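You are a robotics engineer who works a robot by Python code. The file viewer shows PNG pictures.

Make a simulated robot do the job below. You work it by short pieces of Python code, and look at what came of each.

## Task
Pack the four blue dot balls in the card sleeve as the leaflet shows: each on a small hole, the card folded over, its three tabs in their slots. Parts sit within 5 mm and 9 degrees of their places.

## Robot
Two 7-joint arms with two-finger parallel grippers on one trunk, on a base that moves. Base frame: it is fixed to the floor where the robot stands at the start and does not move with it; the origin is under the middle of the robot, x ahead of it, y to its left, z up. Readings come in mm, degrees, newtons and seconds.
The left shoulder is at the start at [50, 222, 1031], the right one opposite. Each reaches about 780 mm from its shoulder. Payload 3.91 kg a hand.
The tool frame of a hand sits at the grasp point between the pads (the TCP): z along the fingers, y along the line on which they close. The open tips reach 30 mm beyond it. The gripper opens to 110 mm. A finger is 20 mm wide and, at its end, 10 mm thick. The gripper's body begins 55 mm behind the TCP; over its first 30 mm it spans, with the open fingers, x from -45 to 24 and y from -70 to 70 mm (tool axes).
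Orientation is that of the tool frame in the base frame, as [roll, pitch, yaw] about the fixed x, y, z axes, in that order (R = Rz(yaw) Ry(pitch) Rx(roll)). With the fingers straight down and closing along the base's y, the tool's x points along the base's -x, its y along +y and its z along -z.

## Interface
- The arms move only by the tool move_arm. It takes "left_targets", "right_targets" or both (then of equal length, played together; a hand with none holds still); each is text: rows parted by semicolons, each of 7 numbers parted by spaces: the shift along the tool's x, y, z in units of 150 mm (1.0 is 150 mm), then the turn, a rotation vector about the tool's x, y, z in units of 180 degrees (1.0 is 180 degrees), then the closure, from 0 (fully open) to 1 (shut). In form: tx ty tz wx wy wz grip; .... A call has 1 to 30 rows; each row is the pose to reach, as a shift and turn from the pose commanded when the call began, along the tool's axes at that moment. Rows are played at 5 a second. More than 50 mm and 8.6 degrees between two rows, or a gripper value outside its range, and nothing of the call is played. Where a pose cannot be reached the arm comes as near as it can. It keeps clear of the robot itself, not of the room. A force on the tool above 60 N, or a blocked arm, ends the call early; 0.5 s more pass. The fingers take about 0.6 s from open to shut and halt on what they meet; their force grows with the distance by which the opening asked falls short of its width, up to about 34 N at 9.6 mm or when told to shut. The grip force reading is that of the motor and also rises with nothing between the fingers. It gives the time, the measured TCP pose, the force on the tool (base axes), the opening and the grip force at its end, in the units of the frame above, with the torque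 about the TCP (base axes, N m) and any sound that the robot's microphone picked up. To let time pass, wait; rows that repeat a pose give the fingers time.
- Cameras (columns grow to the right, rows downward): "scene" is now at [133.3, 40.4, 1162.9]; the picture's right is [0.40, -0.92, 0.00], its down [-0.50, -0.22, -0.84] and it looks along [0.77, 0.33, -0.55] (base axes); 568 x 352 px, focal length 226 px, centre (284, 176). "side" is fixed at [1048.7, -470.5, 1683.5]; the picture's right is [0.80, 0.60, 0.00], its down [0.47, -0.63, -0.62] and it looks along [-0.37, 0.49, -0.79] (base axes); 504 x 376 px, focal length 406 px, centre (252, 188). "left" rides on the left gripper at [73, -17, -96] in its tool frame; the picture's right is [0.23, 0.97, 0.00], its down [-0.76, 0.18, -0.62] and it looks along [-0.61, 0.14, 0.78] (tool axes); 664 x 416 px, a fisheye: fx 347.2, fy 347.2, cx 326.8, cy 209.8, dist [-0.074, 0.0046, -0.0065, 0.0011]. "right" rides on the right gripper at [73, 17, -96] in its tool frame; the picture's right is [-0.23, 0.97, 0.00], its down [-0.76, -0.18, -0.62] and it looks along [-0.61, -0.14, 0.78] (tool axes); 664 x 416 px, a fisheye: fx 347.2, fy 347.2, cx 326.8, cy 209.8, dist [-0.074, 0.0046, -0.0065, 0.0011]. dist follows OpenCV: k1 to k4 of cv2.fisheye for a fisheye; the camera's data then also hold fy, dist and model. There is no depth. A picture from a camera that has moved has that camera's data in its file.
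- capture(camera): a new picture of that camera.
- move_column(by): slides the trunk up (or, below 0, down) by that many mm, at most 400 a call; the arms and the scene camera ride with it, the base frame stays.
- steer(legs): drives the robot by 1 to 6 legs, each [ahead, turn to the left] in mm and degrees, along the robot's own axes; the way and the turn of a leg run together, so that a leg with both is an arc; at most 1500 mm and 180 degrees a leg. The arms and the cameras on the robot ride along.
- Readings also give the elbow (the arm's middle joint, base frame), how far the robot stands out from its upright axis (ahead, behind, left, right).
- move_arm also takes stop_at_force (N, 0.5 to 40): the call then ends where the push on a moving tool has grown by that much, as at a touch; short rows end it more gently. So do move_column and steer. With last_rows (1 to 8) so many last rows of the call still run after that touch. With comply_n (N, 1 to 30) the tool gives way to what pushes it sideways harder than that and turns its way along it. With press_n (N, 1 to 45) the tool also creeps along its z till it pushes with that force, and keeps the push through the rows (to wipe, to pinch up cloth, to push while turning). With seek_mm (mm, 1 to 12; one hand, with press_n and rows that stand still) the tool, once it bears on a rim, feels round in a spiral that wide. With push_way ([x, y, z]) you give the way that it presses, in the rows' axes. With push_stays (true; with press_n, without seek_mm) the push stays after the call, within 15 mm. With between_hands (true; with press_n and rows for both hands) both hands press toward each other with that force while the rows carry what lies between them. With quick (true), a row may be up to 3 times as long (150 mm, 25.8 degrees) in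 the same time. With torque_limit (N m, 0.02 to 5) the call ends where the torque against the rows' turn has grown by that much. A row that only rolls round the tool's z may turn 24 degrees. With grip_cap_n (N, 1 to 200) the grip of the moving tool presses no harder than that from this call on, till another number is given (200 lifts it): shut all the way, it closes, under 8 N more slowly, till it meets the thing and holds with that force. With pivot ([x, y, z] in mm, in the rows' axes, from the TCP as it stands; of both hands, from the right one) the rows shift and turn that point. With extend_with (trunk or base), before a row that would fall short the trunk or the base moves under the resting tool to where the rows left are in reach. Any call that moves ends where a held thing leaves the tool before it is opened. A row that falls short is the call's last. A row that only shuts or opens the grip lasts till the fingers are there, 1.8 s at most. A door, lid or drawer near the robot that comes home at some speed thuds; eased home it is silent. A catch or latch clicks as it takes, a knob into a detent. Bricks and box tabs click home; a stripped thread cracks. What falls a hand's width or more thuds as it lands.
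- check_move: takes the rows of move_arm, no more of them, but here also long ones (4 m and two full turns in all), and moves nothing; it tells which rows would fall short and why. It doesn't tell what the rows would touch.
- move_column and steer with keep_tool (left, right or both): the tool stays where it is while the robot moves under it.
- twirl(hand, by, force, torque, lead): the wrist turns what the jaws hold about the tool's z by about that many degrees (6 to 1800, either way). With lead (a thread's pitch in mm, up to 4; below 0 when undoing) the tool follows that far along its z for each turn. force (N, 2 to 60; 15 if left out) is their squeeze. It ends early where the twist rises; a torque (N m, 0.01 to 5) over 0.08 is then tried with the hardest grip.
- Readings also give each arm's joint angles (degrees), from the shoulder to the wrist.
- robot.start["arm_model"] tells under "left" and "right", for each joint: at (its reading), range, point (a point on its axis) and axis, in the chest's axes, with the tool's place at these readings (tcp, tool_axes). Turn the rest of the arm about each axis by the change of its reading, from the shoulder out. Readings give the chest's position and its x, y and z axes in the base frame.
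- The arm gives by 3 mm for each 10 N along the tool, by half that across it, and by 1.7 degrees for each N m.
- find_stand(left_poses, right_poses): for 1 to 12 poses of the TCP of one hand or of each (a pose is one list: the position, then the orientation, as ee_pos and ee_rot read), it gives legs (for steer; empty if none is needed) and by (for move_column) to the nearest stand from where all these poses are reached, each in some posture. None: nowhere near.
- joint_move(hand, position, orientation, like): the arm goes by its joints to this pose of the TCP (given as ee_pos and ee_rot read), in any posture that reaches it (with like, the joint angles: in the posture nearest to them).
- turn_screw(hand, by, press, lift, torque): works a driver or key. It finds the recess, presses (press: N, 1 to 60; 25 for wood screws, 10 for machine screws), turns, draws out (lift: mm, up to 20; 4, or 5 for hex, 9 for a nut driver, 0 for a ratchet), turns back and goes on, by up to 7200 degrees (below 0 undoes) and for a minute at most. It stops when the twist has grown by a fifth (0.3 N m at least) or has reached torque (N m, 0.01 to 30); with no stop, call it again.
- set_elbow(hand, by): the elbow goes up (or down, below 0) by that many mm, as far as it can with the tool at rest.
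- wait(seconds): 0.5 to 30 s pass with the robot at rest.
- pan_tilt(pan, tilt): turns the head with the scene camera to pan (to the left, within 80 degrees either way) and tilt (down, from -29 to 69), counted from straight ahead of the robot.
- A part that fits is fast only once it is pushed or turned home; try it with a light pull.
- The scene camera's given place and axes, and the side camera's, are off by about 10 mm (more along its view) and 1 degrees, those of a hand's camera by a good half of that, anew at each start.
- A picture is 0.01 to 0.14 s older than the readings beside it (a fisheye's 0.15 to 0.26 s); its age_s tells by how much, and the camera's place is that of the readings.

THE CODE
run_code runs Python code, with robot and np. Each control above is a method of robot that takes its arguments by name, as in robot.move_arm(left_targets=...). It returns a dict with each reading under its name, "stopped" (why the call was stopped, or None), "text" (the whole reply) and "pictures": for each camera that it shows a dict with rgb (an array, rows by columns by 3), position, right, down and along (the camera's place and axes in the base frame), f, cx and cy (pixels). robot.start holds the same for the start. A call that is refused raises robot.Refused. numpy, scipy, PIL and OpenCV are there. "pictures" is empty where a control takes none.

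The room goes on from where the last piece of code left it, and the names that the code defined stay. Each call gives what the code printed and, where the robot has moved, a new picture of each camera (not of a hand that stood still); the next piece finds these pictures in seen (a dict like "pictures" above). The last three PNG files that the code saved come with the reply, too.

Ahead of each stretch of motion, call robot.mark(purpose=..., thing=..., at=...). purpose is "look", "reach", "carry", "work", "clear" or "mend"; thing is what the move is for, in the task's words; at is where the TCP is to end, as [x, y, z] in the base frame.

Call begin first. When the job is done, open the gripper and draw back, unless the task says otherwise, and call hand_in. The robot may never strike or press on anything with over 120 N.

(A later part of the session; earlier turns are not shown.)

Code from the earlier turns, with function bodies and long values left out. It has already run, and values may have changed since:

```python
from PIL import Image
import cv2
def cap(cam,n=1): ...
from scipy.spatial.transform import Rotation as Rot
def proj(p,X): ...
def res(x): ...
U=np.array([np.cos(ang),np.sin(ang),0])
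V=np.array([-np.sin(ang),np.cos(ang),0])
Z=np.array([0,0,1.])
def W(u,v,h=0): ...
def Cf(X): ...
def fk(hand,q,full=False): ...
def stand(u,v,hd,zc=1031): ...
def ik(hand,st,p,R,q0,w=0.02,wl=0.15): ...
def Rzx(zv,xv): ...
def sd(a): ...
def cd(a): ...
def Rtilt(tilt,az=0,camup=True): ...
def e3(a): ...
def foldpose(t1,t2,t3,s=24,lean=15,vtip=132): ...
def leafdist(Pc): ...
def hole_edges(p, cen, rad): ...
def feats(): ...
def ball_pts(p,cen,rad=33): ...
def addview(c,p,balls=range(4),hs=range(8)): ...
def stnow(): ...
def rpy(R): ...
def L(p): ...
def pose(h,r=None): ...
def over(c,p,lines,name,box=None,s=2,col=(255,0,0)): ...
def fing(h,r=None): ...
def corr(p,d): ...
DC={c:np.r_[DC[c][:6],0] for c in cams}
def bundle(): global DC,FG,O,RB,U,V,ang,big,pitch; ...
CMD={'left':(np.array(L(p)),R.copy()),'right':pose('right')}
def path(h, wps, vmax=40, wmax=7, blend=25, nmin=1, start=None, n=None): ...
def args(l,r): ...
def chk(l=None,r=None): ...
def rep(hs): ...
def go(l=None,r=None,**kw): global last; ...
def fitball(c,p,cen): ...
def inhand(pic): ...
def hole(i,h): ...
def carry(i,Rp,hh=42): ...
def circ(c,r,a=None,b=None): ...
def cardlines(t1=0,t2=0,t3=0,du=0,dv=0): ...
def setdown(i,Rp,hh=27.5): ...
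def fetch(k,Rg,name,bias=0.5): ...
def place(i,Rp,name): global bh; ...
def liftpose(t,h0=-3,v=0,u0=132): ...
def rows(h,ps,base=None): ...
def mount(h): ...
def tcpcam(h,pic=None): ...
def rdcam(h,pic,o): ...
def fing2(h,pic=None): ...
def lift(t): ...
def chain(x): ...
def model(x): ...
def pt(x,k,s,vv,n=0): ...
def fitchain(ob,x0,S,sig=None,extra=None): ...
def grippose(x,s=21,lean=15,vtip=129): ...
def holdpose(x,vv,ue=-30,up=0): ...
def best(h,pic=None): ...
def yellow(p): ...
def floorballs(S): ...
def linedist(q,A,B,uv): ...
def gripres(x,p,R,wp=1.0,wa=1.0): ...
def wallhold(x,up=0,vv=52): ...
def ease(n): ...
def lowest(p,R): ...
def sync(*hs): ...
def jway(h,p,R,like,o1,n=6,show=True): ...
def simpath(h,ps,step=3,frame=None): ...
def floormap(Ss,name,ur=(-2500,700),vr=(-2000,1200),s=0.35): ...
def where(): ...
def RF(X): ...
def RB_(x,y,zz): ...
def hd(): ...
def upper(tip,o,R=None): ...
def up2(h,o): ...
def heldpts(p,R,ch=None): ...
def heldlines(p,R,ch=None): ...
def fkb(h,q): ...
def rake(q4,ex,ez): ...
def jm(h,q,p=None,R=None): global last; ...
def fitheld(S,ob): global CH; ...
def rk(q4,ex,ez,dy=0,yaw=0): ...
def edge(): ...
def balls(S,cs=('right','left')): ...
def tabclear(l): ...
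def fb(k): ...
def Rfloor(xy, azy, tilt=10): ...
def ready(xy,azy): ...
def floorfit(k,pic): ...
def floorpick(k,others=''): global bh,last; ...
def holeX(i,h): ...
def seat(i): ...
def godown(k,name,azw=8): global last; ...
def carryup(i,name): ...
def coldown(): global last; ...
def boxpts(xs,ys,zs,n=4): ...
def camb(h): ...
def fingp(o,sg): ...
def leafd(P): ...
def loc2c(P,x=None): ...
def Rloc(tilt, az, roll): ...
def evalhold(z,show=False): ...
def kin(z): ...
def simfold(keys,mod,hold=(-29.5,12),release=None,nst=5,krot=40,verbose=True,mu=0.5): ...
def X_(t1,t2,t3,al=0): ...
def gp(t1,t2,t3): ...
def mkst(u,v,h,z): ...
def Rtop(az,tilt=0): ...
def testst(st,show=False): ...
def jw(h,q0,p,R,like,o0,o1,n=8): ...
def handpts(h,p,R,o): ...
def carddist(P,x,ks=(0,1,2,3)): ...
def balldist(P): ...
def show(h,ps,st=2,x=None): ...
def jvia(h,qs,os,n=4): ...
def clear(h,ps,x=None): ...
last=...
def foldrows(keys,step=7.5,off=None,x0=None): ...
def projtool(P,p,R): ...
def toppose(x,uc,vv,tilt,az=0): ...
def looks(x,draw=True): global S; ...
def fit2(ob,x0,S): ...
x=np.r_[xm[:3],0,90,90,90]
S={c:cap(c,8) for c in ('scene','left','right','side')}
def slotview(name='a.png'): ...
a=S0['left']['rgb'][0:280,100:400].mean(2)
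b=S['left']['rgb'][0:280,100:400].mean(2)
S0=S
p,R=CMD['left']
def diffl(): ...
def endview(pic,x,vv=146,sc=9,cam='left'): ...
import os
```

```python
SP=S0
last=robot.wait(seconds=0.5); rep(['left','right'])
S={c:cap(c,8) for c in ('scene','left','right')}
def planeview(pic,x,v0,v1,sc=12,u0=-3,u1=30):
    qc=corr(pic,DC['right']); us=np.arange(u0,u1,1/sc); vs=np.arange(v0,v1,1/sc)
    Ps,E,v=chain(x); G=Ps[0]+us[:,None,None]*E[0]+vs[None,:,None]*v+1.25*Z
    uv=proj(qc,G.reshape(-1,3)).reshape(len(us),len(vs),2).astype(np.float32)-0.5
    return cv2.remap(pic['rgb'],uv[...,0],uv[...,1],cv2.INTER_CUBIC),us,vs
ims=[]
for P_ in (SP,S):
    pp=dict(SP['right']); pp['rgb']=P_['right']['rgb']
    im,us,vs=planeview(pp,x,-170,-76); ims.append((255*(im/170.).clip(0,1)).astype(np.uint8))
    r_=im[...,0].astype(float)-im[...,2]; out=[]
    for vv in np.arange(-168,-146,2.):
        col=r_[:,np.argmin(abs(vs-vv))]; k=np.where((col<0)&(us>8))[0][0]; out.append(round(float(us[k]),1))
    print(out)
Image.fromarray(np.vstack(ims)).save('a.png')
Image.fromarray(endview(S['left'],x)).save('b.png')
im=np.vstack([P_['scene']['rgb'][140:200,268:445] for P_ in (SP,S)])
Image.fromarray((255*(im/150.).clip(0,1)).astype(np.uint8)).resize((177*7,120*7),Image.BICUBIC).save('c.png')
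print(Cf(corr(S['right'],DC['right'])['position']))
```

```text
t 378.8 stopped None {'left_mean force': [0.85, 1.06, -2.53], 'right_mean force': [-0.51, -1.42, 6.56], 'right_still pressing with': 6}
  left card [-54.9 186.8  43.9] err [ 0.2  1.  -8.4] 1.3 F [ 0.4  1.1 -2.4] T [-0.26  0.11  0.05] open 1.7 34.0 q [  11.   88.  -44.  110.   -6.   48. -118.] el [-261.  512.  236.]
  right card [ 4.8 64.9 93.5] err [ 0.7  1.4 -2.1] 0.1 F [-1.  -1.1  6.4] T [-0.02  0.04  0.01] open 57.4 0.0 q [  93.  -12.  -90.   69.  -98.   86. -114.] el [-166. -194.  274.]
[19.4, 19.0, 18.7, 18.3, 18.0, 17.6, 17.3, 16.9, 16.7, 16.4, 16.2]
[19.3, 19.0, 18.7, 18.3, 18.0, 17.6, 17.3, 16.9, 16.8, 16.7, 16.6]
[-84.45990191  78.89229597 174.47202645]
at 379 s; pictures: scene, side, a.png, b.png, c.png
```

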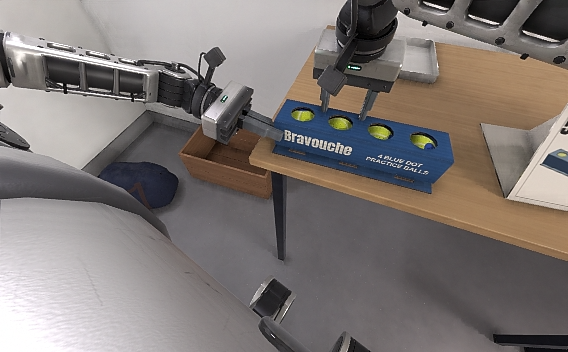

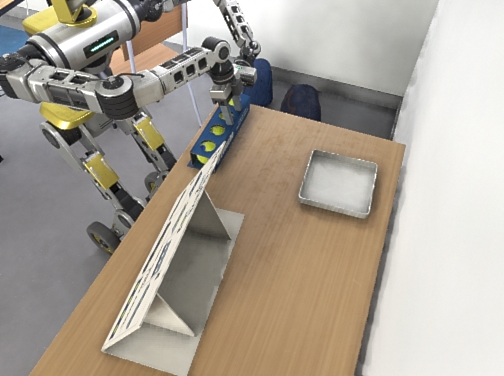

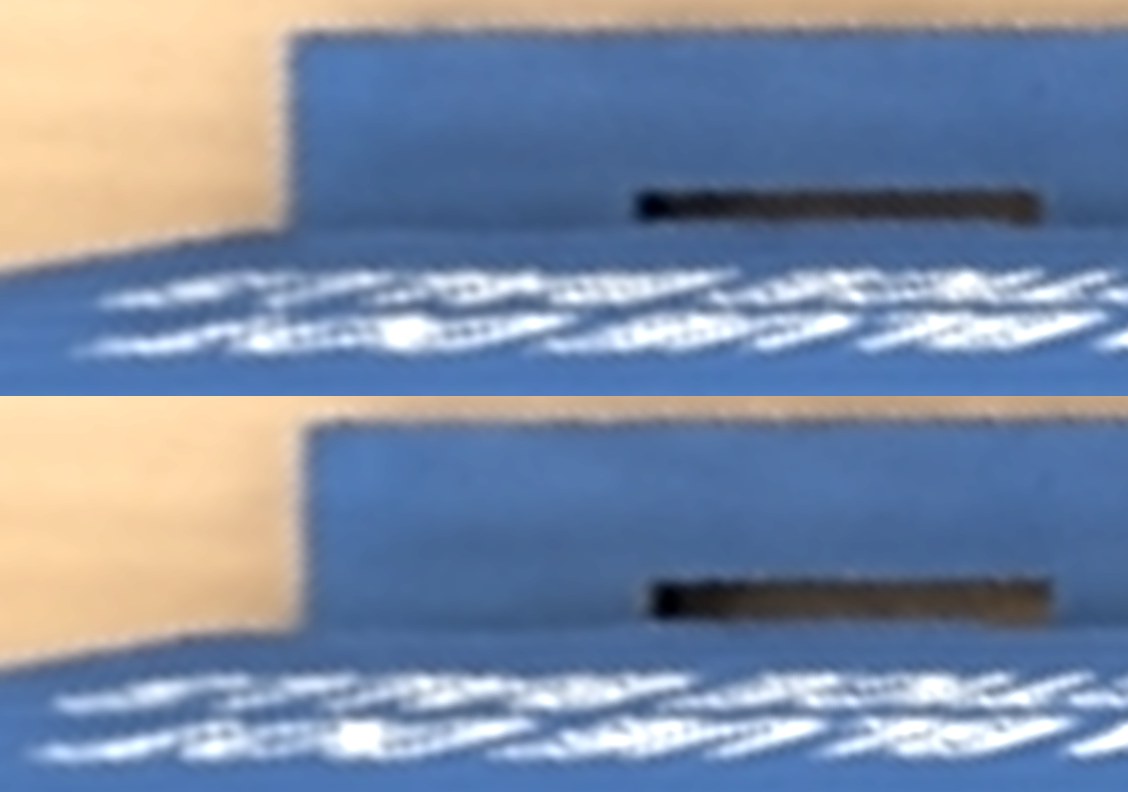

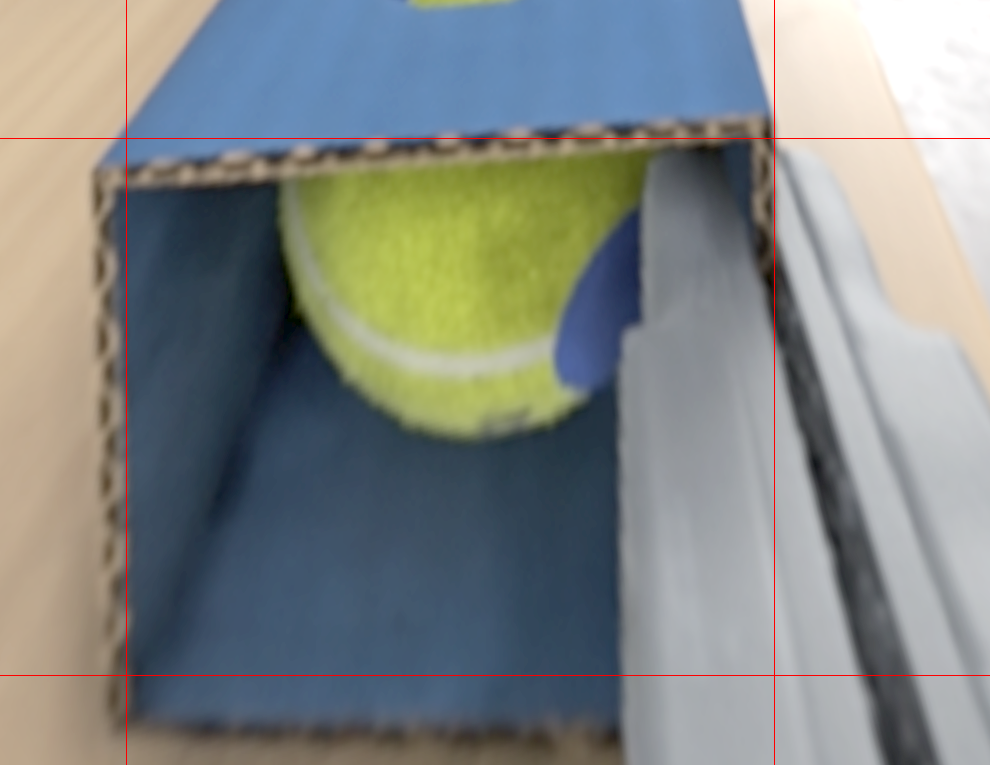

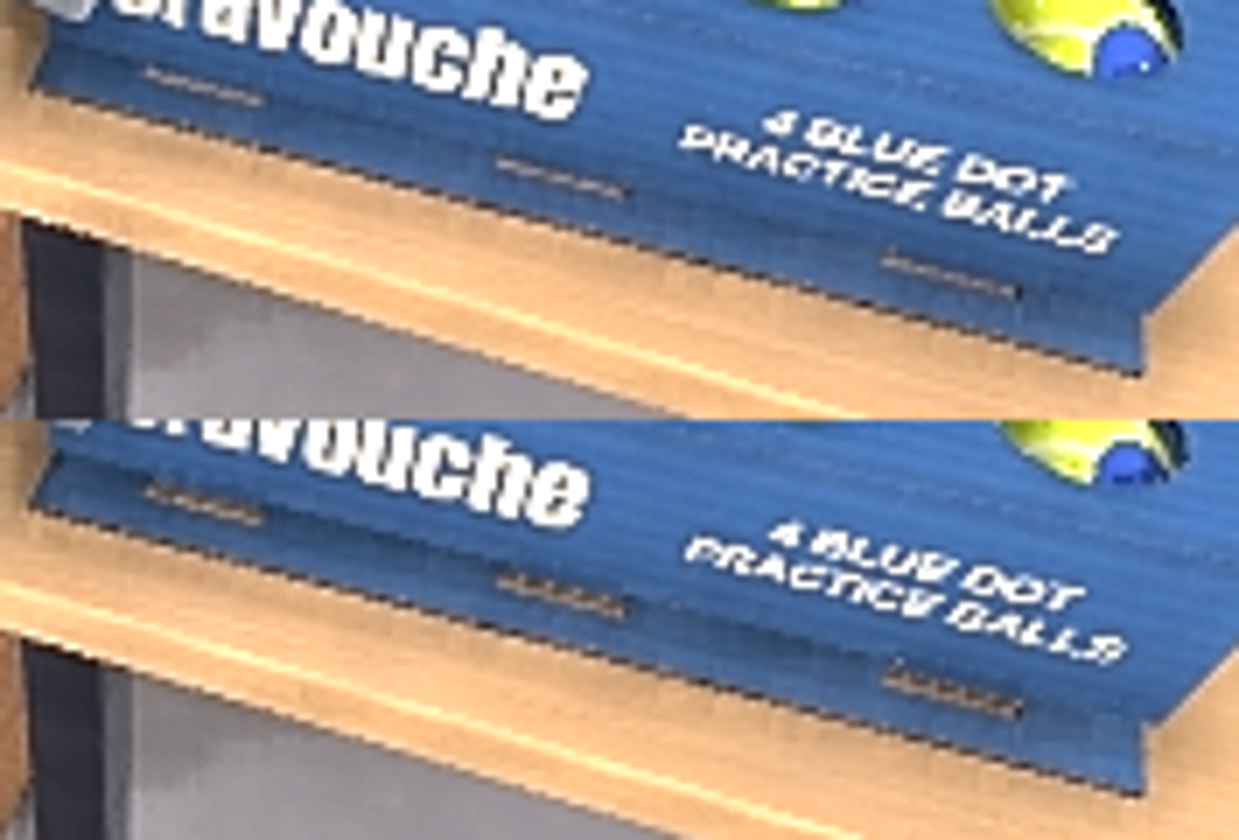

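```python
ims=[]; x00=np.zeros(7)
for k in range(1,14):
    D=globals()['S%d'%k]
    for c in ('left','right'):
        if c not in D or not isinstance(D[c],dict): continue
        q=corr(D[c],DC[c])
        for vv in (-100,0,100):
            P=pt(x00,0,16,vv,1.25); d=P-q['position']; dist=np.linalg.norm(d)
            if dist>260 or d@q['along']<0.5*dist: continue
            uv=proj(q,P)[0]
            if not (20<uv[0]<644 and 20<uv[1]<260): continue
            sc=8; us=np.arange(-6,28,1/sc); vs=np.arange(vv-22,vv+22,1/sc); G=W(-52,0,1.25)+us[:,None,None]*U+vs[None,:,None]*V
            m=proj(q,G.reshape(-1,3)).reshape(len(us),len(vs),2).astype(np.float32)-0.5
            im=cv2.remap(D[c]['rgb'],m[...,0],m[...,1],cv2.INTER_CUBIC); im=(255*(im/170.).clip(0,1)).astype(np.uint8)
            cv2.putText(im,'%d %s %d'%(k,c,vv),(4,265),0,0.5,(255,255,255)); ims.append(im)
print(len(ims)); ims=ims[:9]; ims+=[np.zeros_like(ims[0])]*(-len(ims)%3)
Image.fromarray(np.vstack([np.hstack(ims[i:i+3]) for i in range(0,len(ims),3)])).save('a.png')
```

```text
5
at 379 s; pictures: a.png
```

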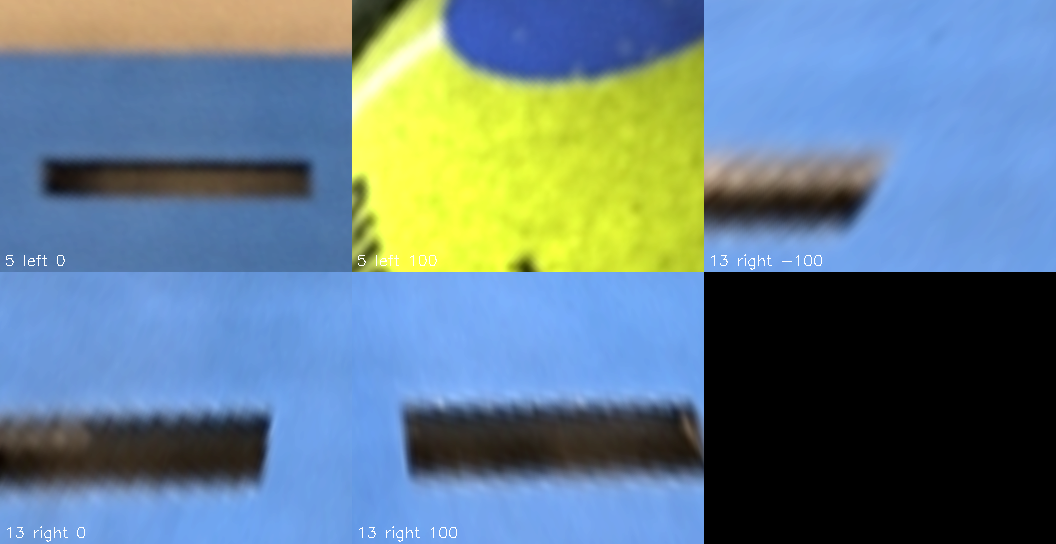

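```python
sync('left'); p,R=CMD['left']; Ps,E,v=chain(x); c3=Ps[3]+7*Z
Rr_=Rot.from_rotvec(np.radians(0.7)*v); tip=c3-61*Z; print('tip shift',(Rr_.apply(tip-c3)+c3-tip)@U)
p1=Rr_.apply(p-c3)+c3-1.15*U; R1=Rr_.as_matrix()@R
robot.mark(purpose="work",thing="three tabs, into their slots",at=L(p1-7*Z))
go([(p1-1.2*Z,R1,0),(p1-2.6*Z,R1,0)]); last=robot.wait(seconds=0.5); rep(['left','right'])
def gapview():
    global S
    S={c:cap(c,8) for c in ('scene','left','right')}
    pp=dict(SP['right']); pp['rgb']=S['right']['rgb']; im,us,vs=planeview(pp,x,-170,-76); GV.append((255*(im/170.).clip(0,1)).astype(np.uint8))
    b=im[:,(vs>-108)&(vs<-96),2].mean(1); m=(us>9)&(us<20); th=(b[(us>8)&(us<11)].mean()+b[m].min())/2; k=us[m&(b<th)]
    print('dark band',k.min().round(2),k.max().round(2),'width',round(k.max()-k.min(),2),'depth',b[m].min().round(),'area width',round(float((b[(us>8)&(us<11)].mean()-b[(us>11)&(us<18)]).sum()/12/72),2))
    Image.fromarray(np.vstack(GV[-3:])).save('a.png'); Image.fromarray(endview(S['left'],x)).save('b.png')
    Image.fromarray((255*(S['scene']['rgb'][92:200,268:462]/170.).clip(0,1)).astype(np.uint8)).resize((194*6,108*6),Image.BICUBIC).save('c.png')
GV=[]
for P_ in (SP,S):
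    pp=dict(SP['right']); pp['rgb']=P_['right']['rgb']; GV.append((255*(planeview(pp,x,-170,-76)[0]/170.).clip(0,1)).astype(np.uint8))
gapview()
```

```text
tip shift -0.7449069125653525
t 379.6 stopped None {'right_still pressing with': 6, "left joints allow a turn about the tool's z of": [50.0, -290.0]}
  left card [-56.3 185.9  41.8] err [ 0.3 -0.8  1.3] 0.3 F [ 2.3 -1.5 -0.8] T [-0.28  0.16  0.08] open 1.7 34.2 q [  10.   87.  -44.  110.   -6.   48. -118.] el [-261.  512.  236.]
t 380.1 stopped None {'left_mean force': [2.84, -1.11, -1.68], 'right_mean force': [-1.64, -0.82, 4.97], 'right_still pressing with': 6}
  left card [-56.3 185.9  41.6] err [ 0.3 -0.8  1.1] 0.4 F [ 2.1 -2.7 -1.2] T [-0.28  0.12  0.05] open 1.7 33.8 q [  10.   87.  -44.  110.   -6.   48. -118.] el [-261.  512.  236.]
  right card [ 4.7 64.8 92.4] err [ 0.6  1.3 -3.2] 0.2 F [-1.5 -0.2  5.5] T [-0.02  0.1   0.01] open 57.4 0.1 q [  92.  -12.  -90.   69.  -98.   86. -114.] el [-166. -194.  274.]
dark band 13.08 15.17 width 2.08 depth 32.0 area width 2.25
at 380 s; pictures: scene, side, a.png, b.png, c.png
```

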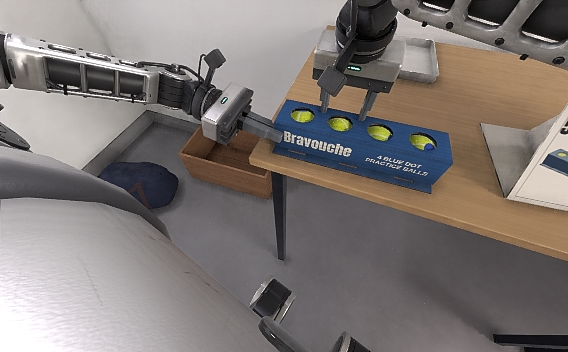

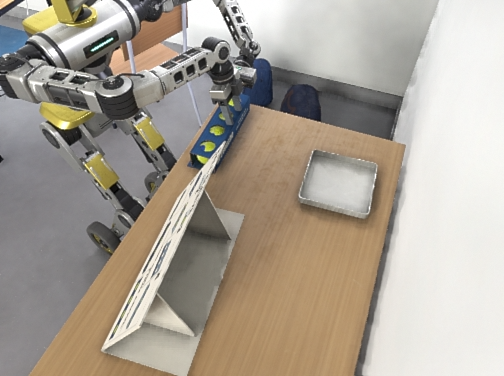

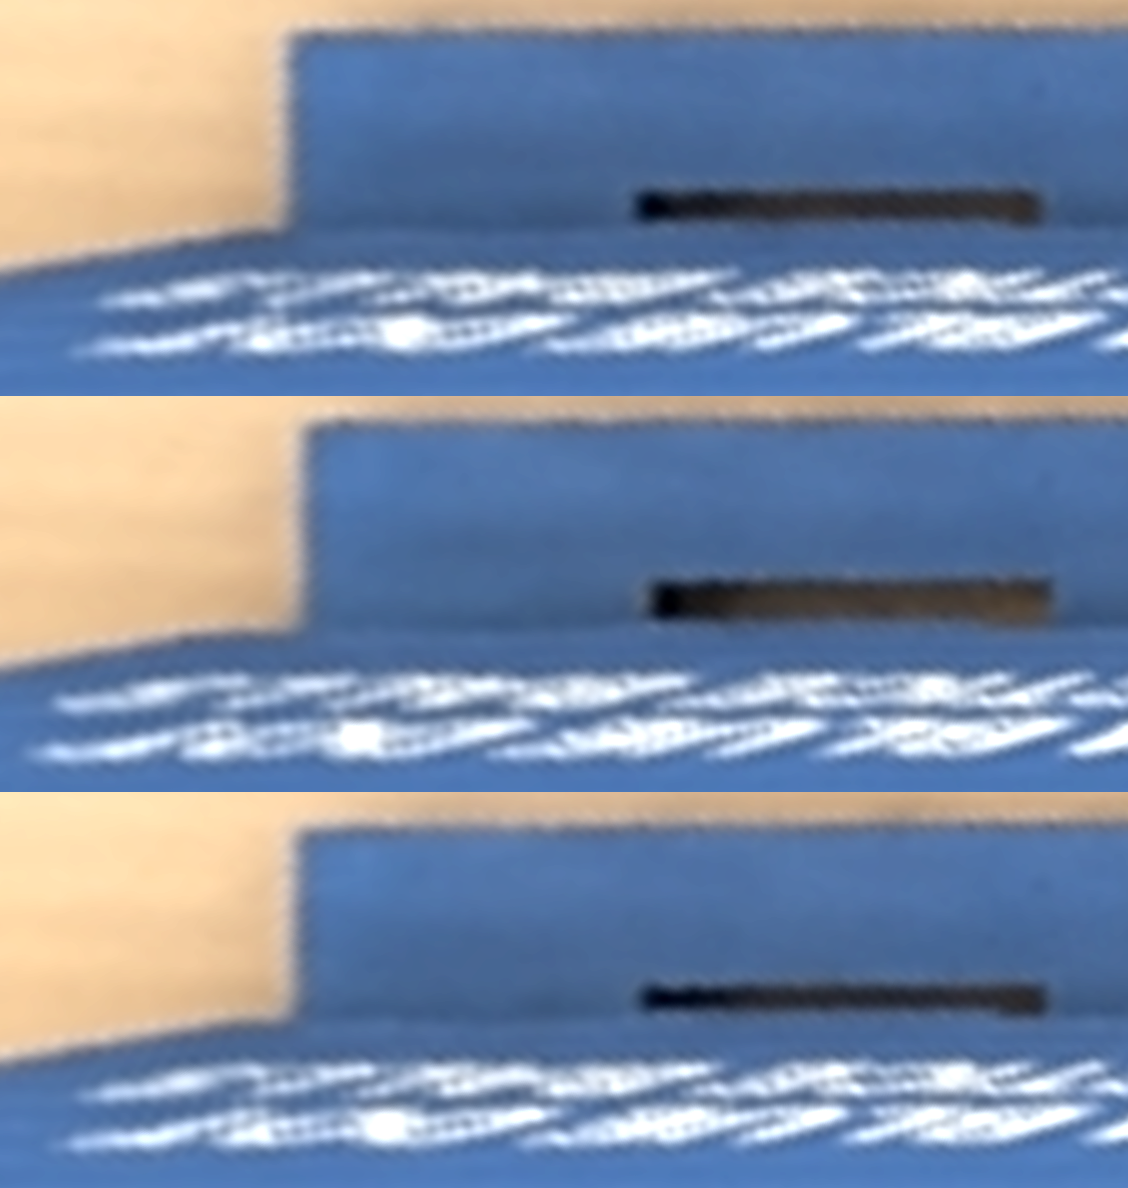

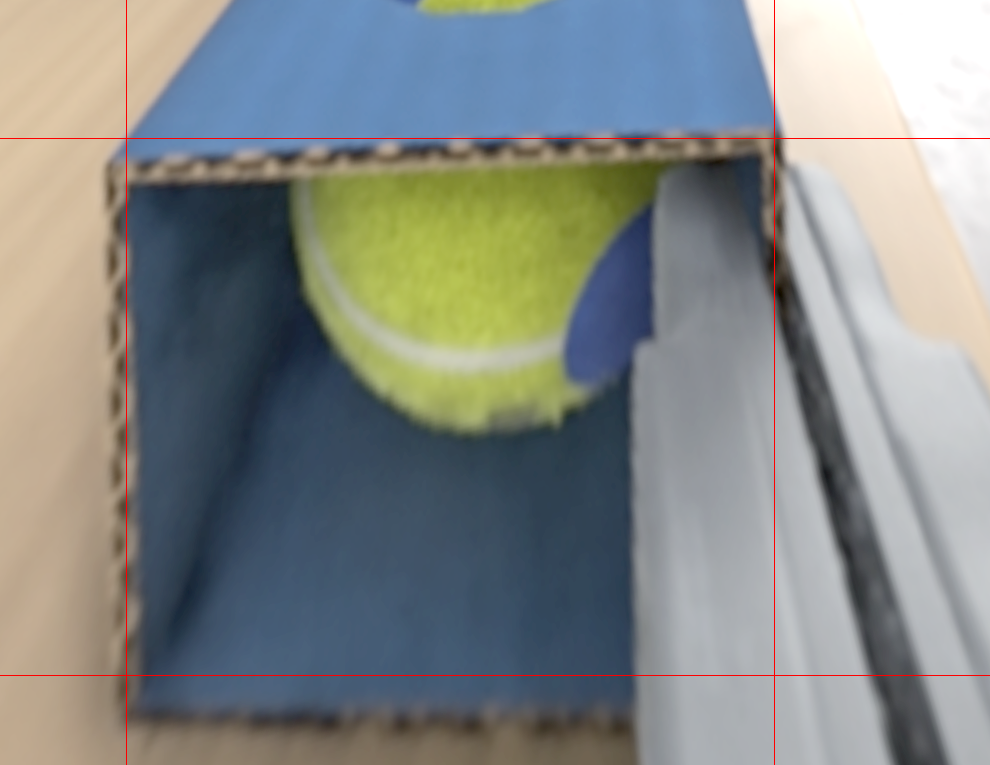

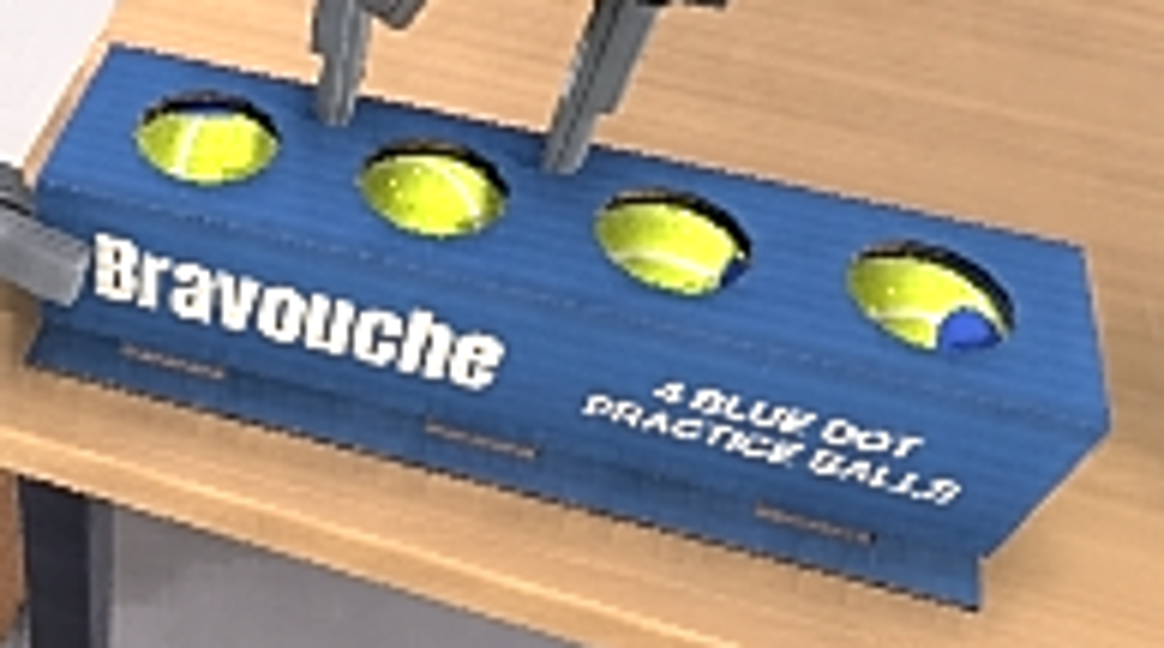

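```python
p,R=CMD['left']; c3=Ps[3]+5*Z
Rr_=Rot.from_rotvec(np.radians(0.45)*v)
p1=Rr_.apply(p-c3)+c3-0.55*U-0.3*V; R1=Rr_.as_matrix()@R
go([(p1-0.7*Z,R1,0),(p1-2.2*Z,R1,0),(p1-4*Z,R1,0)])
go([(*CMD['left'],0)]*5,press_n=14,push_way=[float(a) for a in R1.T@(-Z)]); print(np.array([U,V,Z])@last['right_contact_force'])
gapview(); print(Cf(tcpcam('left',S['left'])[0]).round(1))
```

```text
t 381.1 stopped None {'right_still pressing with': 6, "left joints allow a turn about the tool's z of": [100.0, -290.0], 'heard': 'click, click, click'}
  left card [-56.1 186.   39.5] err [ 1.1 -0.2  3. ] 0.7 F [ 0.5 -1.8  2.8] T [-0.19 -0.07  0.08] open 1.7 34.4 q [  10.   87.  -44.  109.   -7.   48. -118.] el [-262.  514.  236.]
t 382.3 stopped None {'left_mean force': [-0.14, -0.86, 8.88], 'right_mean force': [-1.91, -0.78, 5.96], 'right_still pressing with': 6, "left joints allow a turn about the tool's z of": [100.0, -290.0]}
  left card [-57.1 186.2  36.9] err [ 0.1 -0.2  0.4] 1.1 F [-1.3 -1.6 11.4] T [-0.01 -0.16  0.12] open 1.7 33.9 q [  10.   87.  -44.  109.   -7.   48. -118.] el [-263.  514.  234.]
[-1.14490363  1.46601354  7.6       ]
dark band 13.83 15.83 width 2.0 depth 58.0 area width 1.72
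[-57.  185.6  36.5]
at 382 s; pictures: scene, left, side, a.png, b.png, c.png
```

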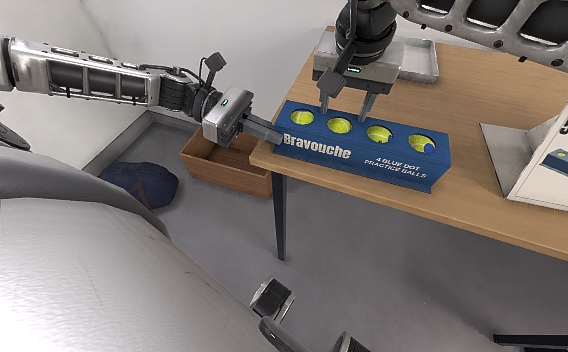

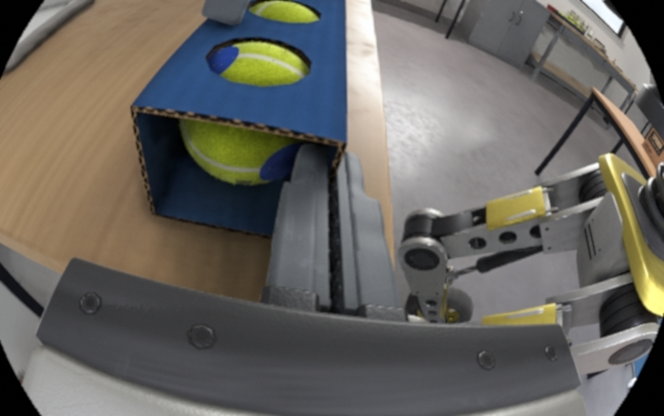

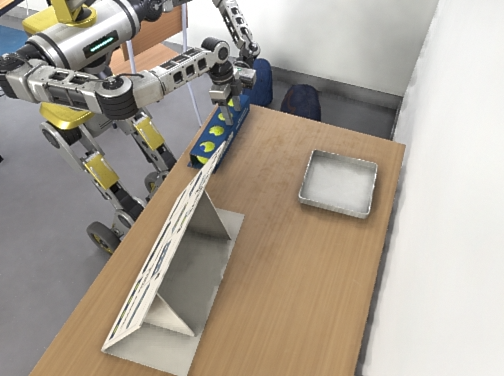

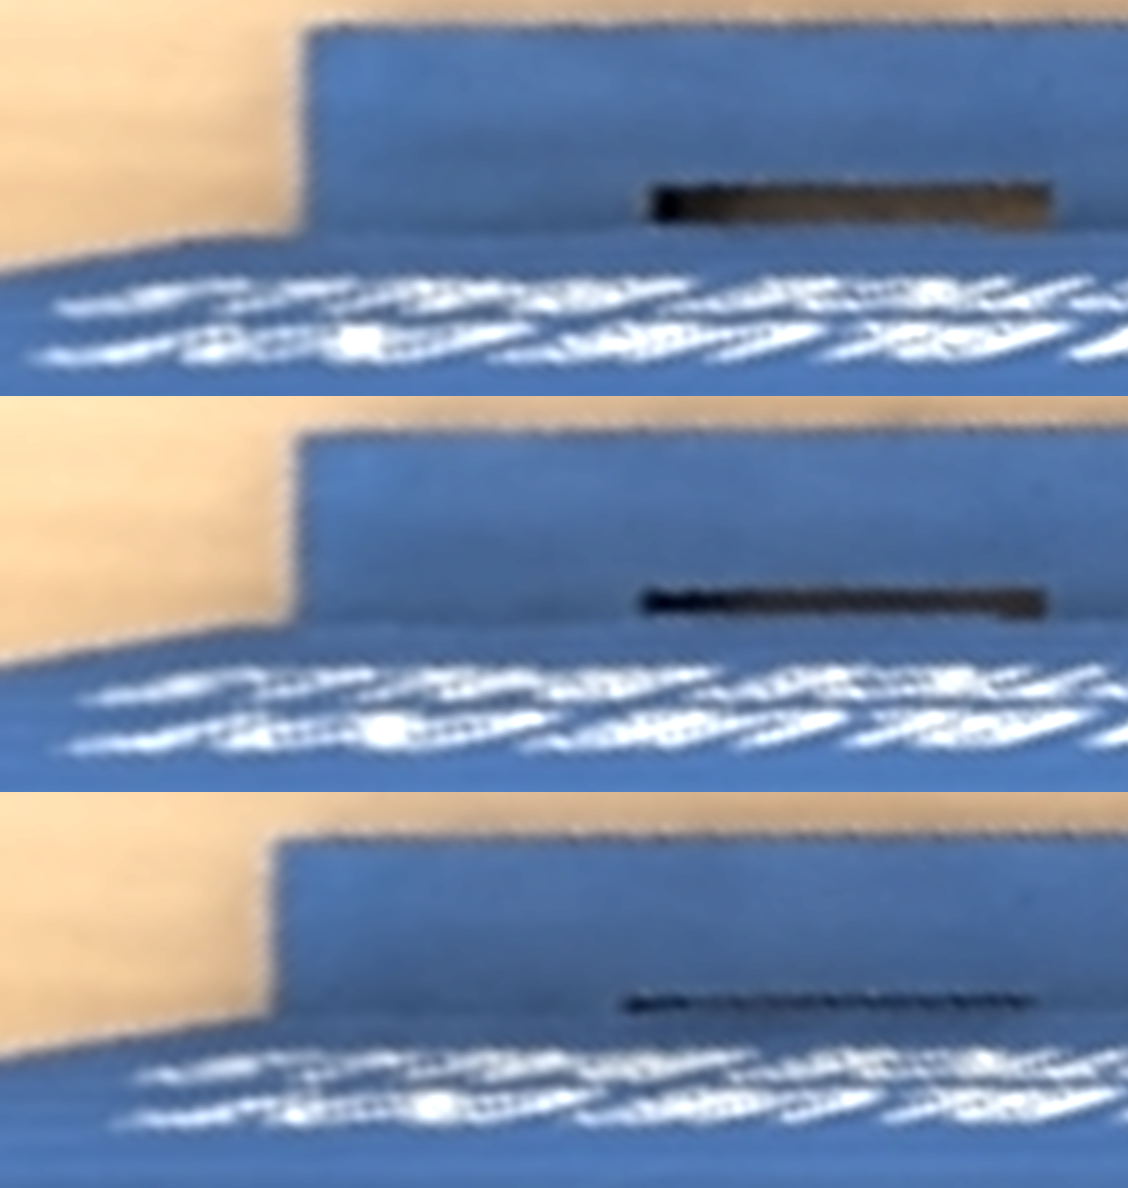

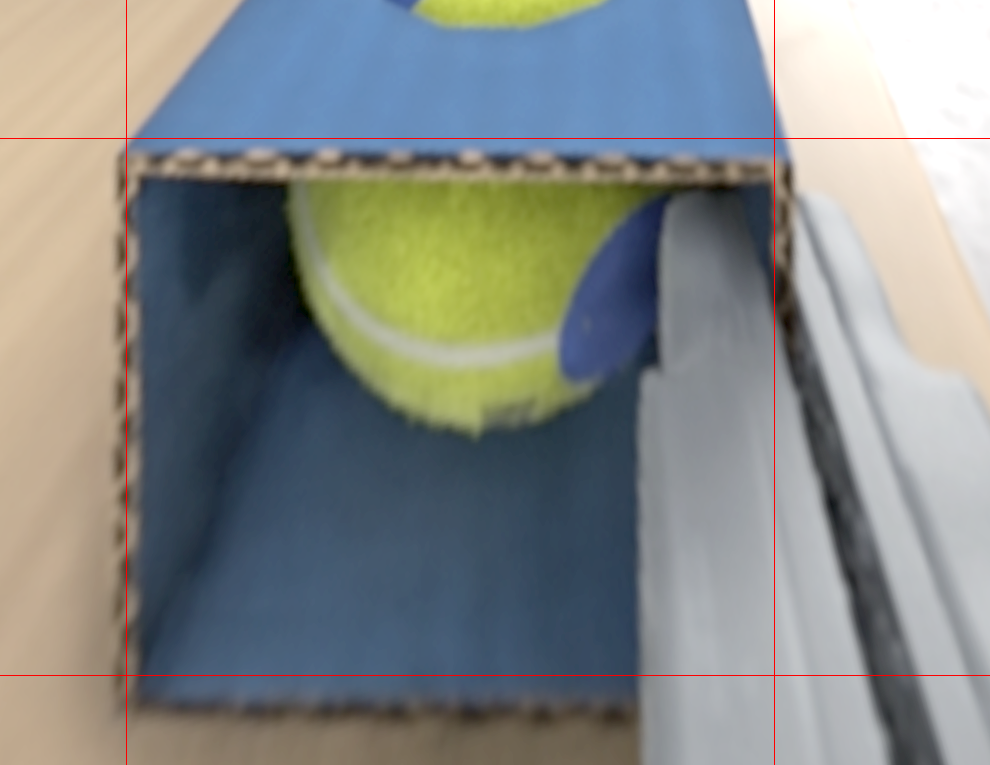

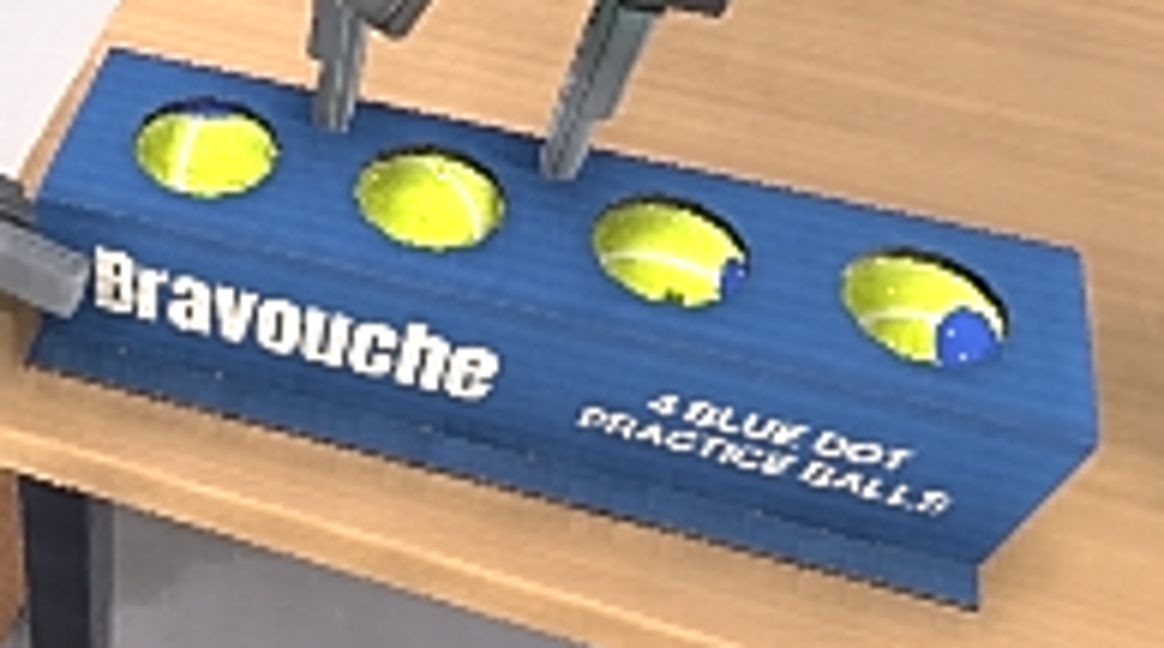

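```python
S0=S
sync('left'); p,R=CMD['left']; phome=p.copy()
go([(p+3*Z,R,0),(p+5.5*Z,R,0),(p+7.2*Z,R,0)]); last=robot.wait(seconds=0.5); rep(['left','right'])
gapview(); print(Cf(tcpcam('left',S['left'])[0]).round(1))
```

```text
t 383.2 stopped None {'right_still pressing with': 6, "left joints allow a turn about the tool's z of": [50.0, -290.0]}
  left card [-57.7 185.8  38.8] err [-0.6 -0.3 -5.1] 0.6 F [ 0.5 -1.4 -0.7] T [-0.29 -0.06  0.11] open 1.7 33.8 q [  10.   87.  -44.  109.   -7.   48. -118.] el [-261.  512.  239.]
t 383.7 stopped None {'left_mean force': [1.69, -2.42, -1.19], 'right_mean force': [-1.09, 0.75, 6.31], 'right_still pressing with': 6}
  left card [-57.7 185.9  39. ] err [-0.6 -0.2 -4.9] 0.6 F [ 1.7 -3.2 -1.5] T [-0.3  -0.06  0.08] open 1.7 34.1 q [  10.   87.  -44.  109.   -7.   48. -118.] el [-259.  515.  235.]
  right card [ 4.1 63.7 92.5] err [ 0.3  0.1 -3.1] 0.2 F [-0.8  0.   6.9] T [-0.01  0.02 -0.02] open 57.4 0.0 q [  92.  -12.  -90.   69.  -99.   86. -114.] el [-170. -192.  272.]
dark band 12.83 14.08 width 1.25 depth 58.0 area width 1.03
[-56.2 185.3  37.4]
at 384 s; pictures: scene, side, a.png, b.png, c.png
```

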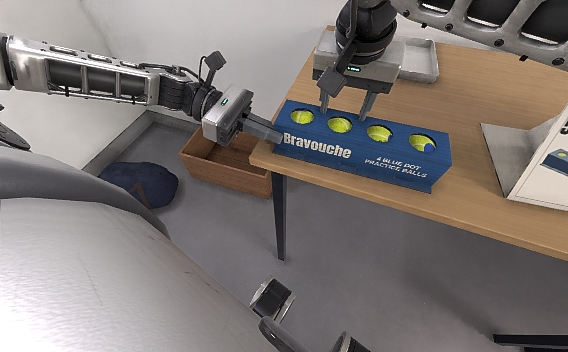

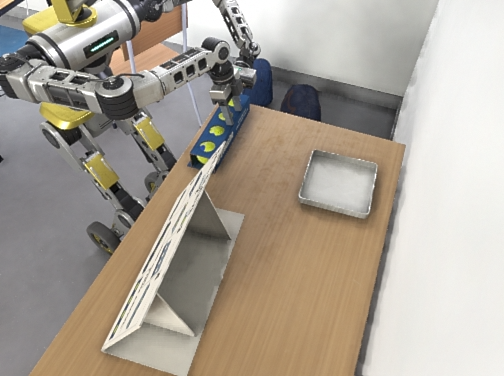

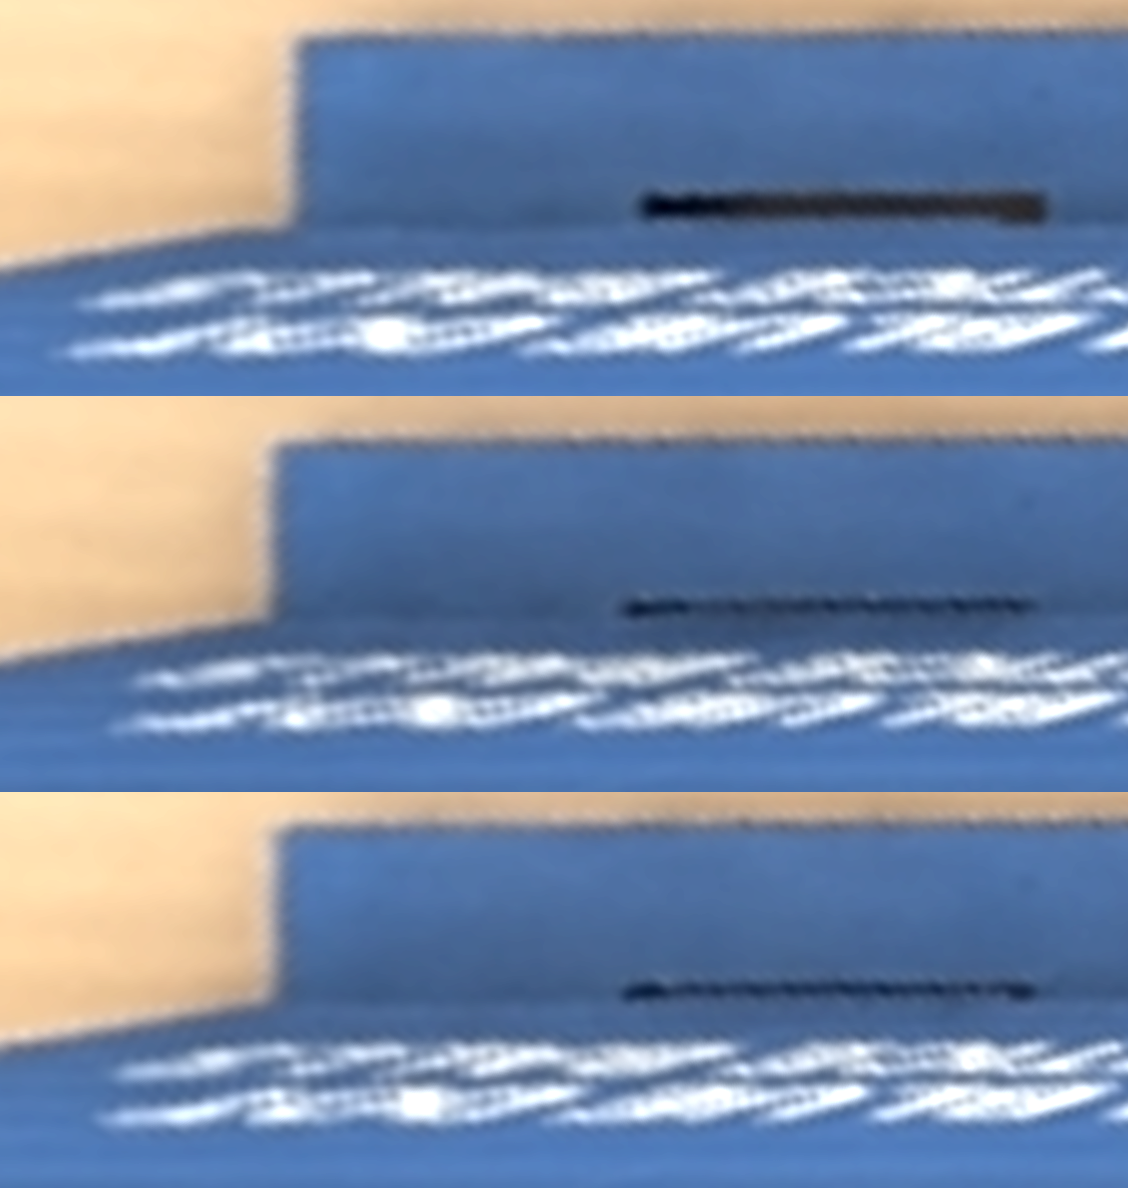

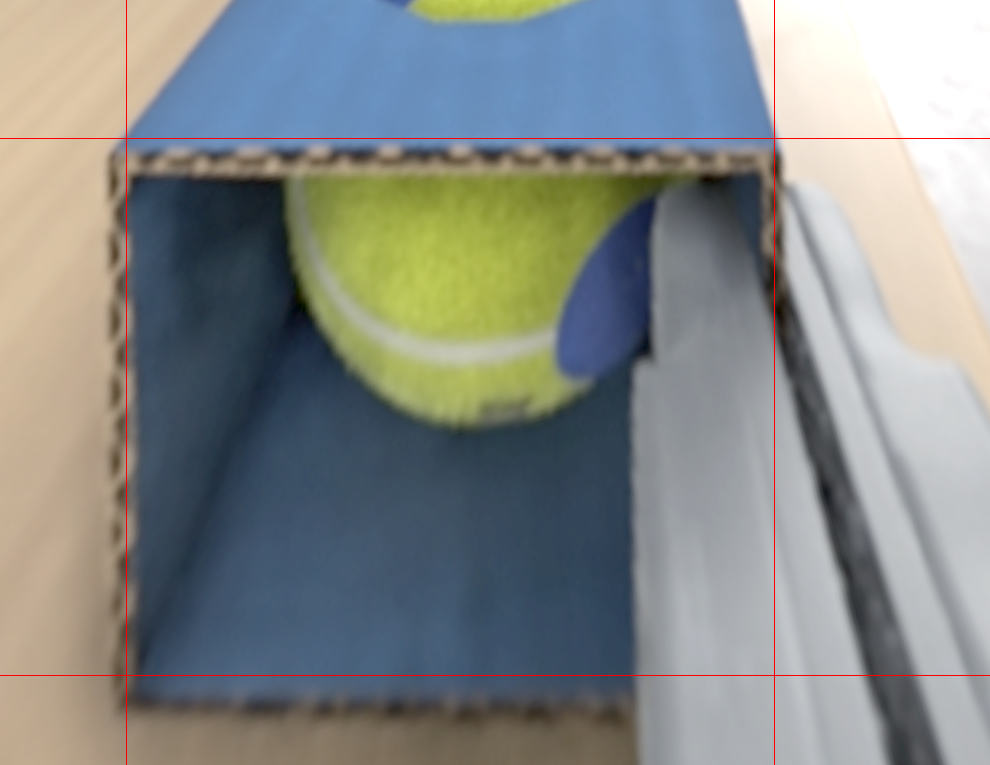

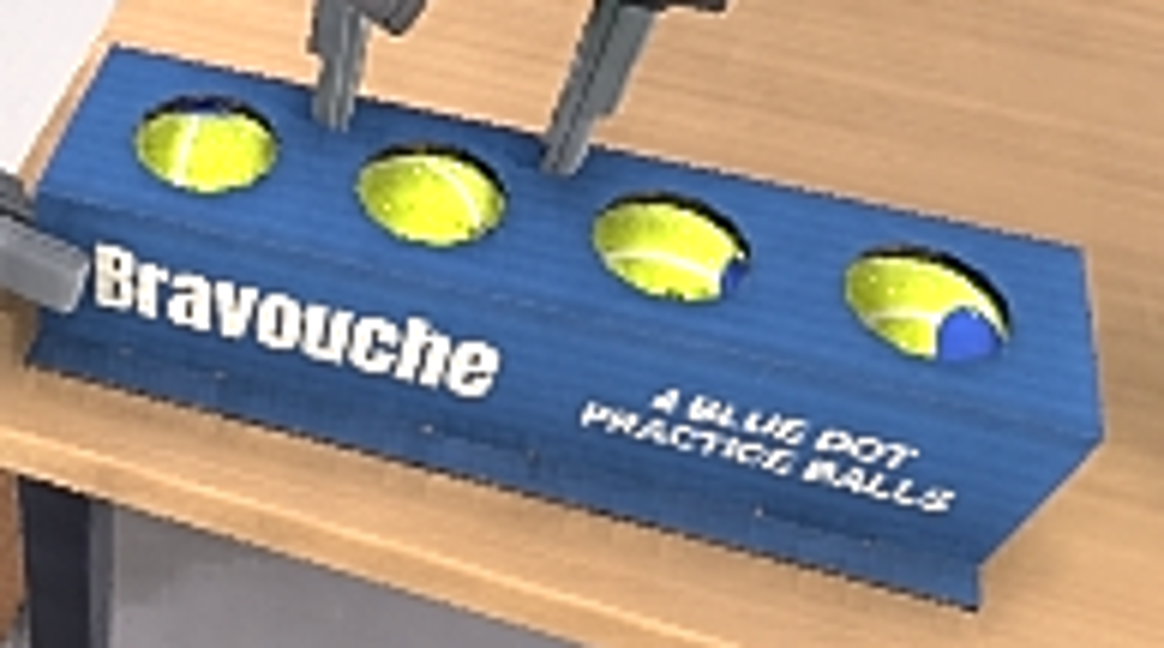

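```python
S0=S
p,R=CMD['left']
go([(p+1.5*Z,R,0),(p+2.7*Z,R,0)]); last=robot.wait(seconds=0.5); rep(['left','right'])
gapview(); print(Cf(tcpcam('left',S['left'])[0]).round(1))
a=S0['scene']['rgb'][92:200,268:462].astype(float); b=S['scene']['rgb'][92:200,268:462].astype(float); f=lambda z:(z[...,0]/170).clip(0,1)**0.7
Image.fromarray((255*np.dstack([f(a),f(b),f(b)])).astype(np.uint8)).resize((194*6,108*6),Image.BICUBIC).save('b.png')
```

```text
t 384.4 stopped None {'right_still pressing with': 6, "left joints allow a turn about the tool's z of": [50.0, -290.0]}
  left card [-57.2 186.7  39.9] err [-0.4  0.7 -6.7] 1.1 F [ 0.7  0.2 -4.6] T [-0.25  0.18  0.05] open 1.7 33.7 q [  10.   87.  -44.  110.   -7.   48. -117.] el [-263.  513.  235.]
t 384.9 stopped None {'left_mean force': [0.95, -0.36, -4.86], 'right_mean force': [-0.91, -0.24, 7.21], 'right_still pressing with': 6}
  left card [-58.7 186.   42. ] err [-1.6 -0.4 -4.6] 1.1 F [ 1.4 -0.1 -6.1] T [-0.18  0.23  0.1 ] open 1.7 34.2 q [  10.   88.  -44.  110.   -7.   48. -117.] el [-263.  513.  235.]
  right card [ 5.4 65.  92.8] err [ 1.2  1.7 -2.8] 0.4 F [-0.9 -0.6  7.4] T [0.02 0.05 0.08] open 57.4 0.0 q [  92.  -12.  -90.   69.  -99.   86. -114.] el [-167. -194.  275.]
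dark band 11.92 13.08 width 1.17 depth 50.0 area width 0.44
[-55.9 185.   39.9]
at 385 s; pictures: scene, side, a.png, c.png, b.png
```

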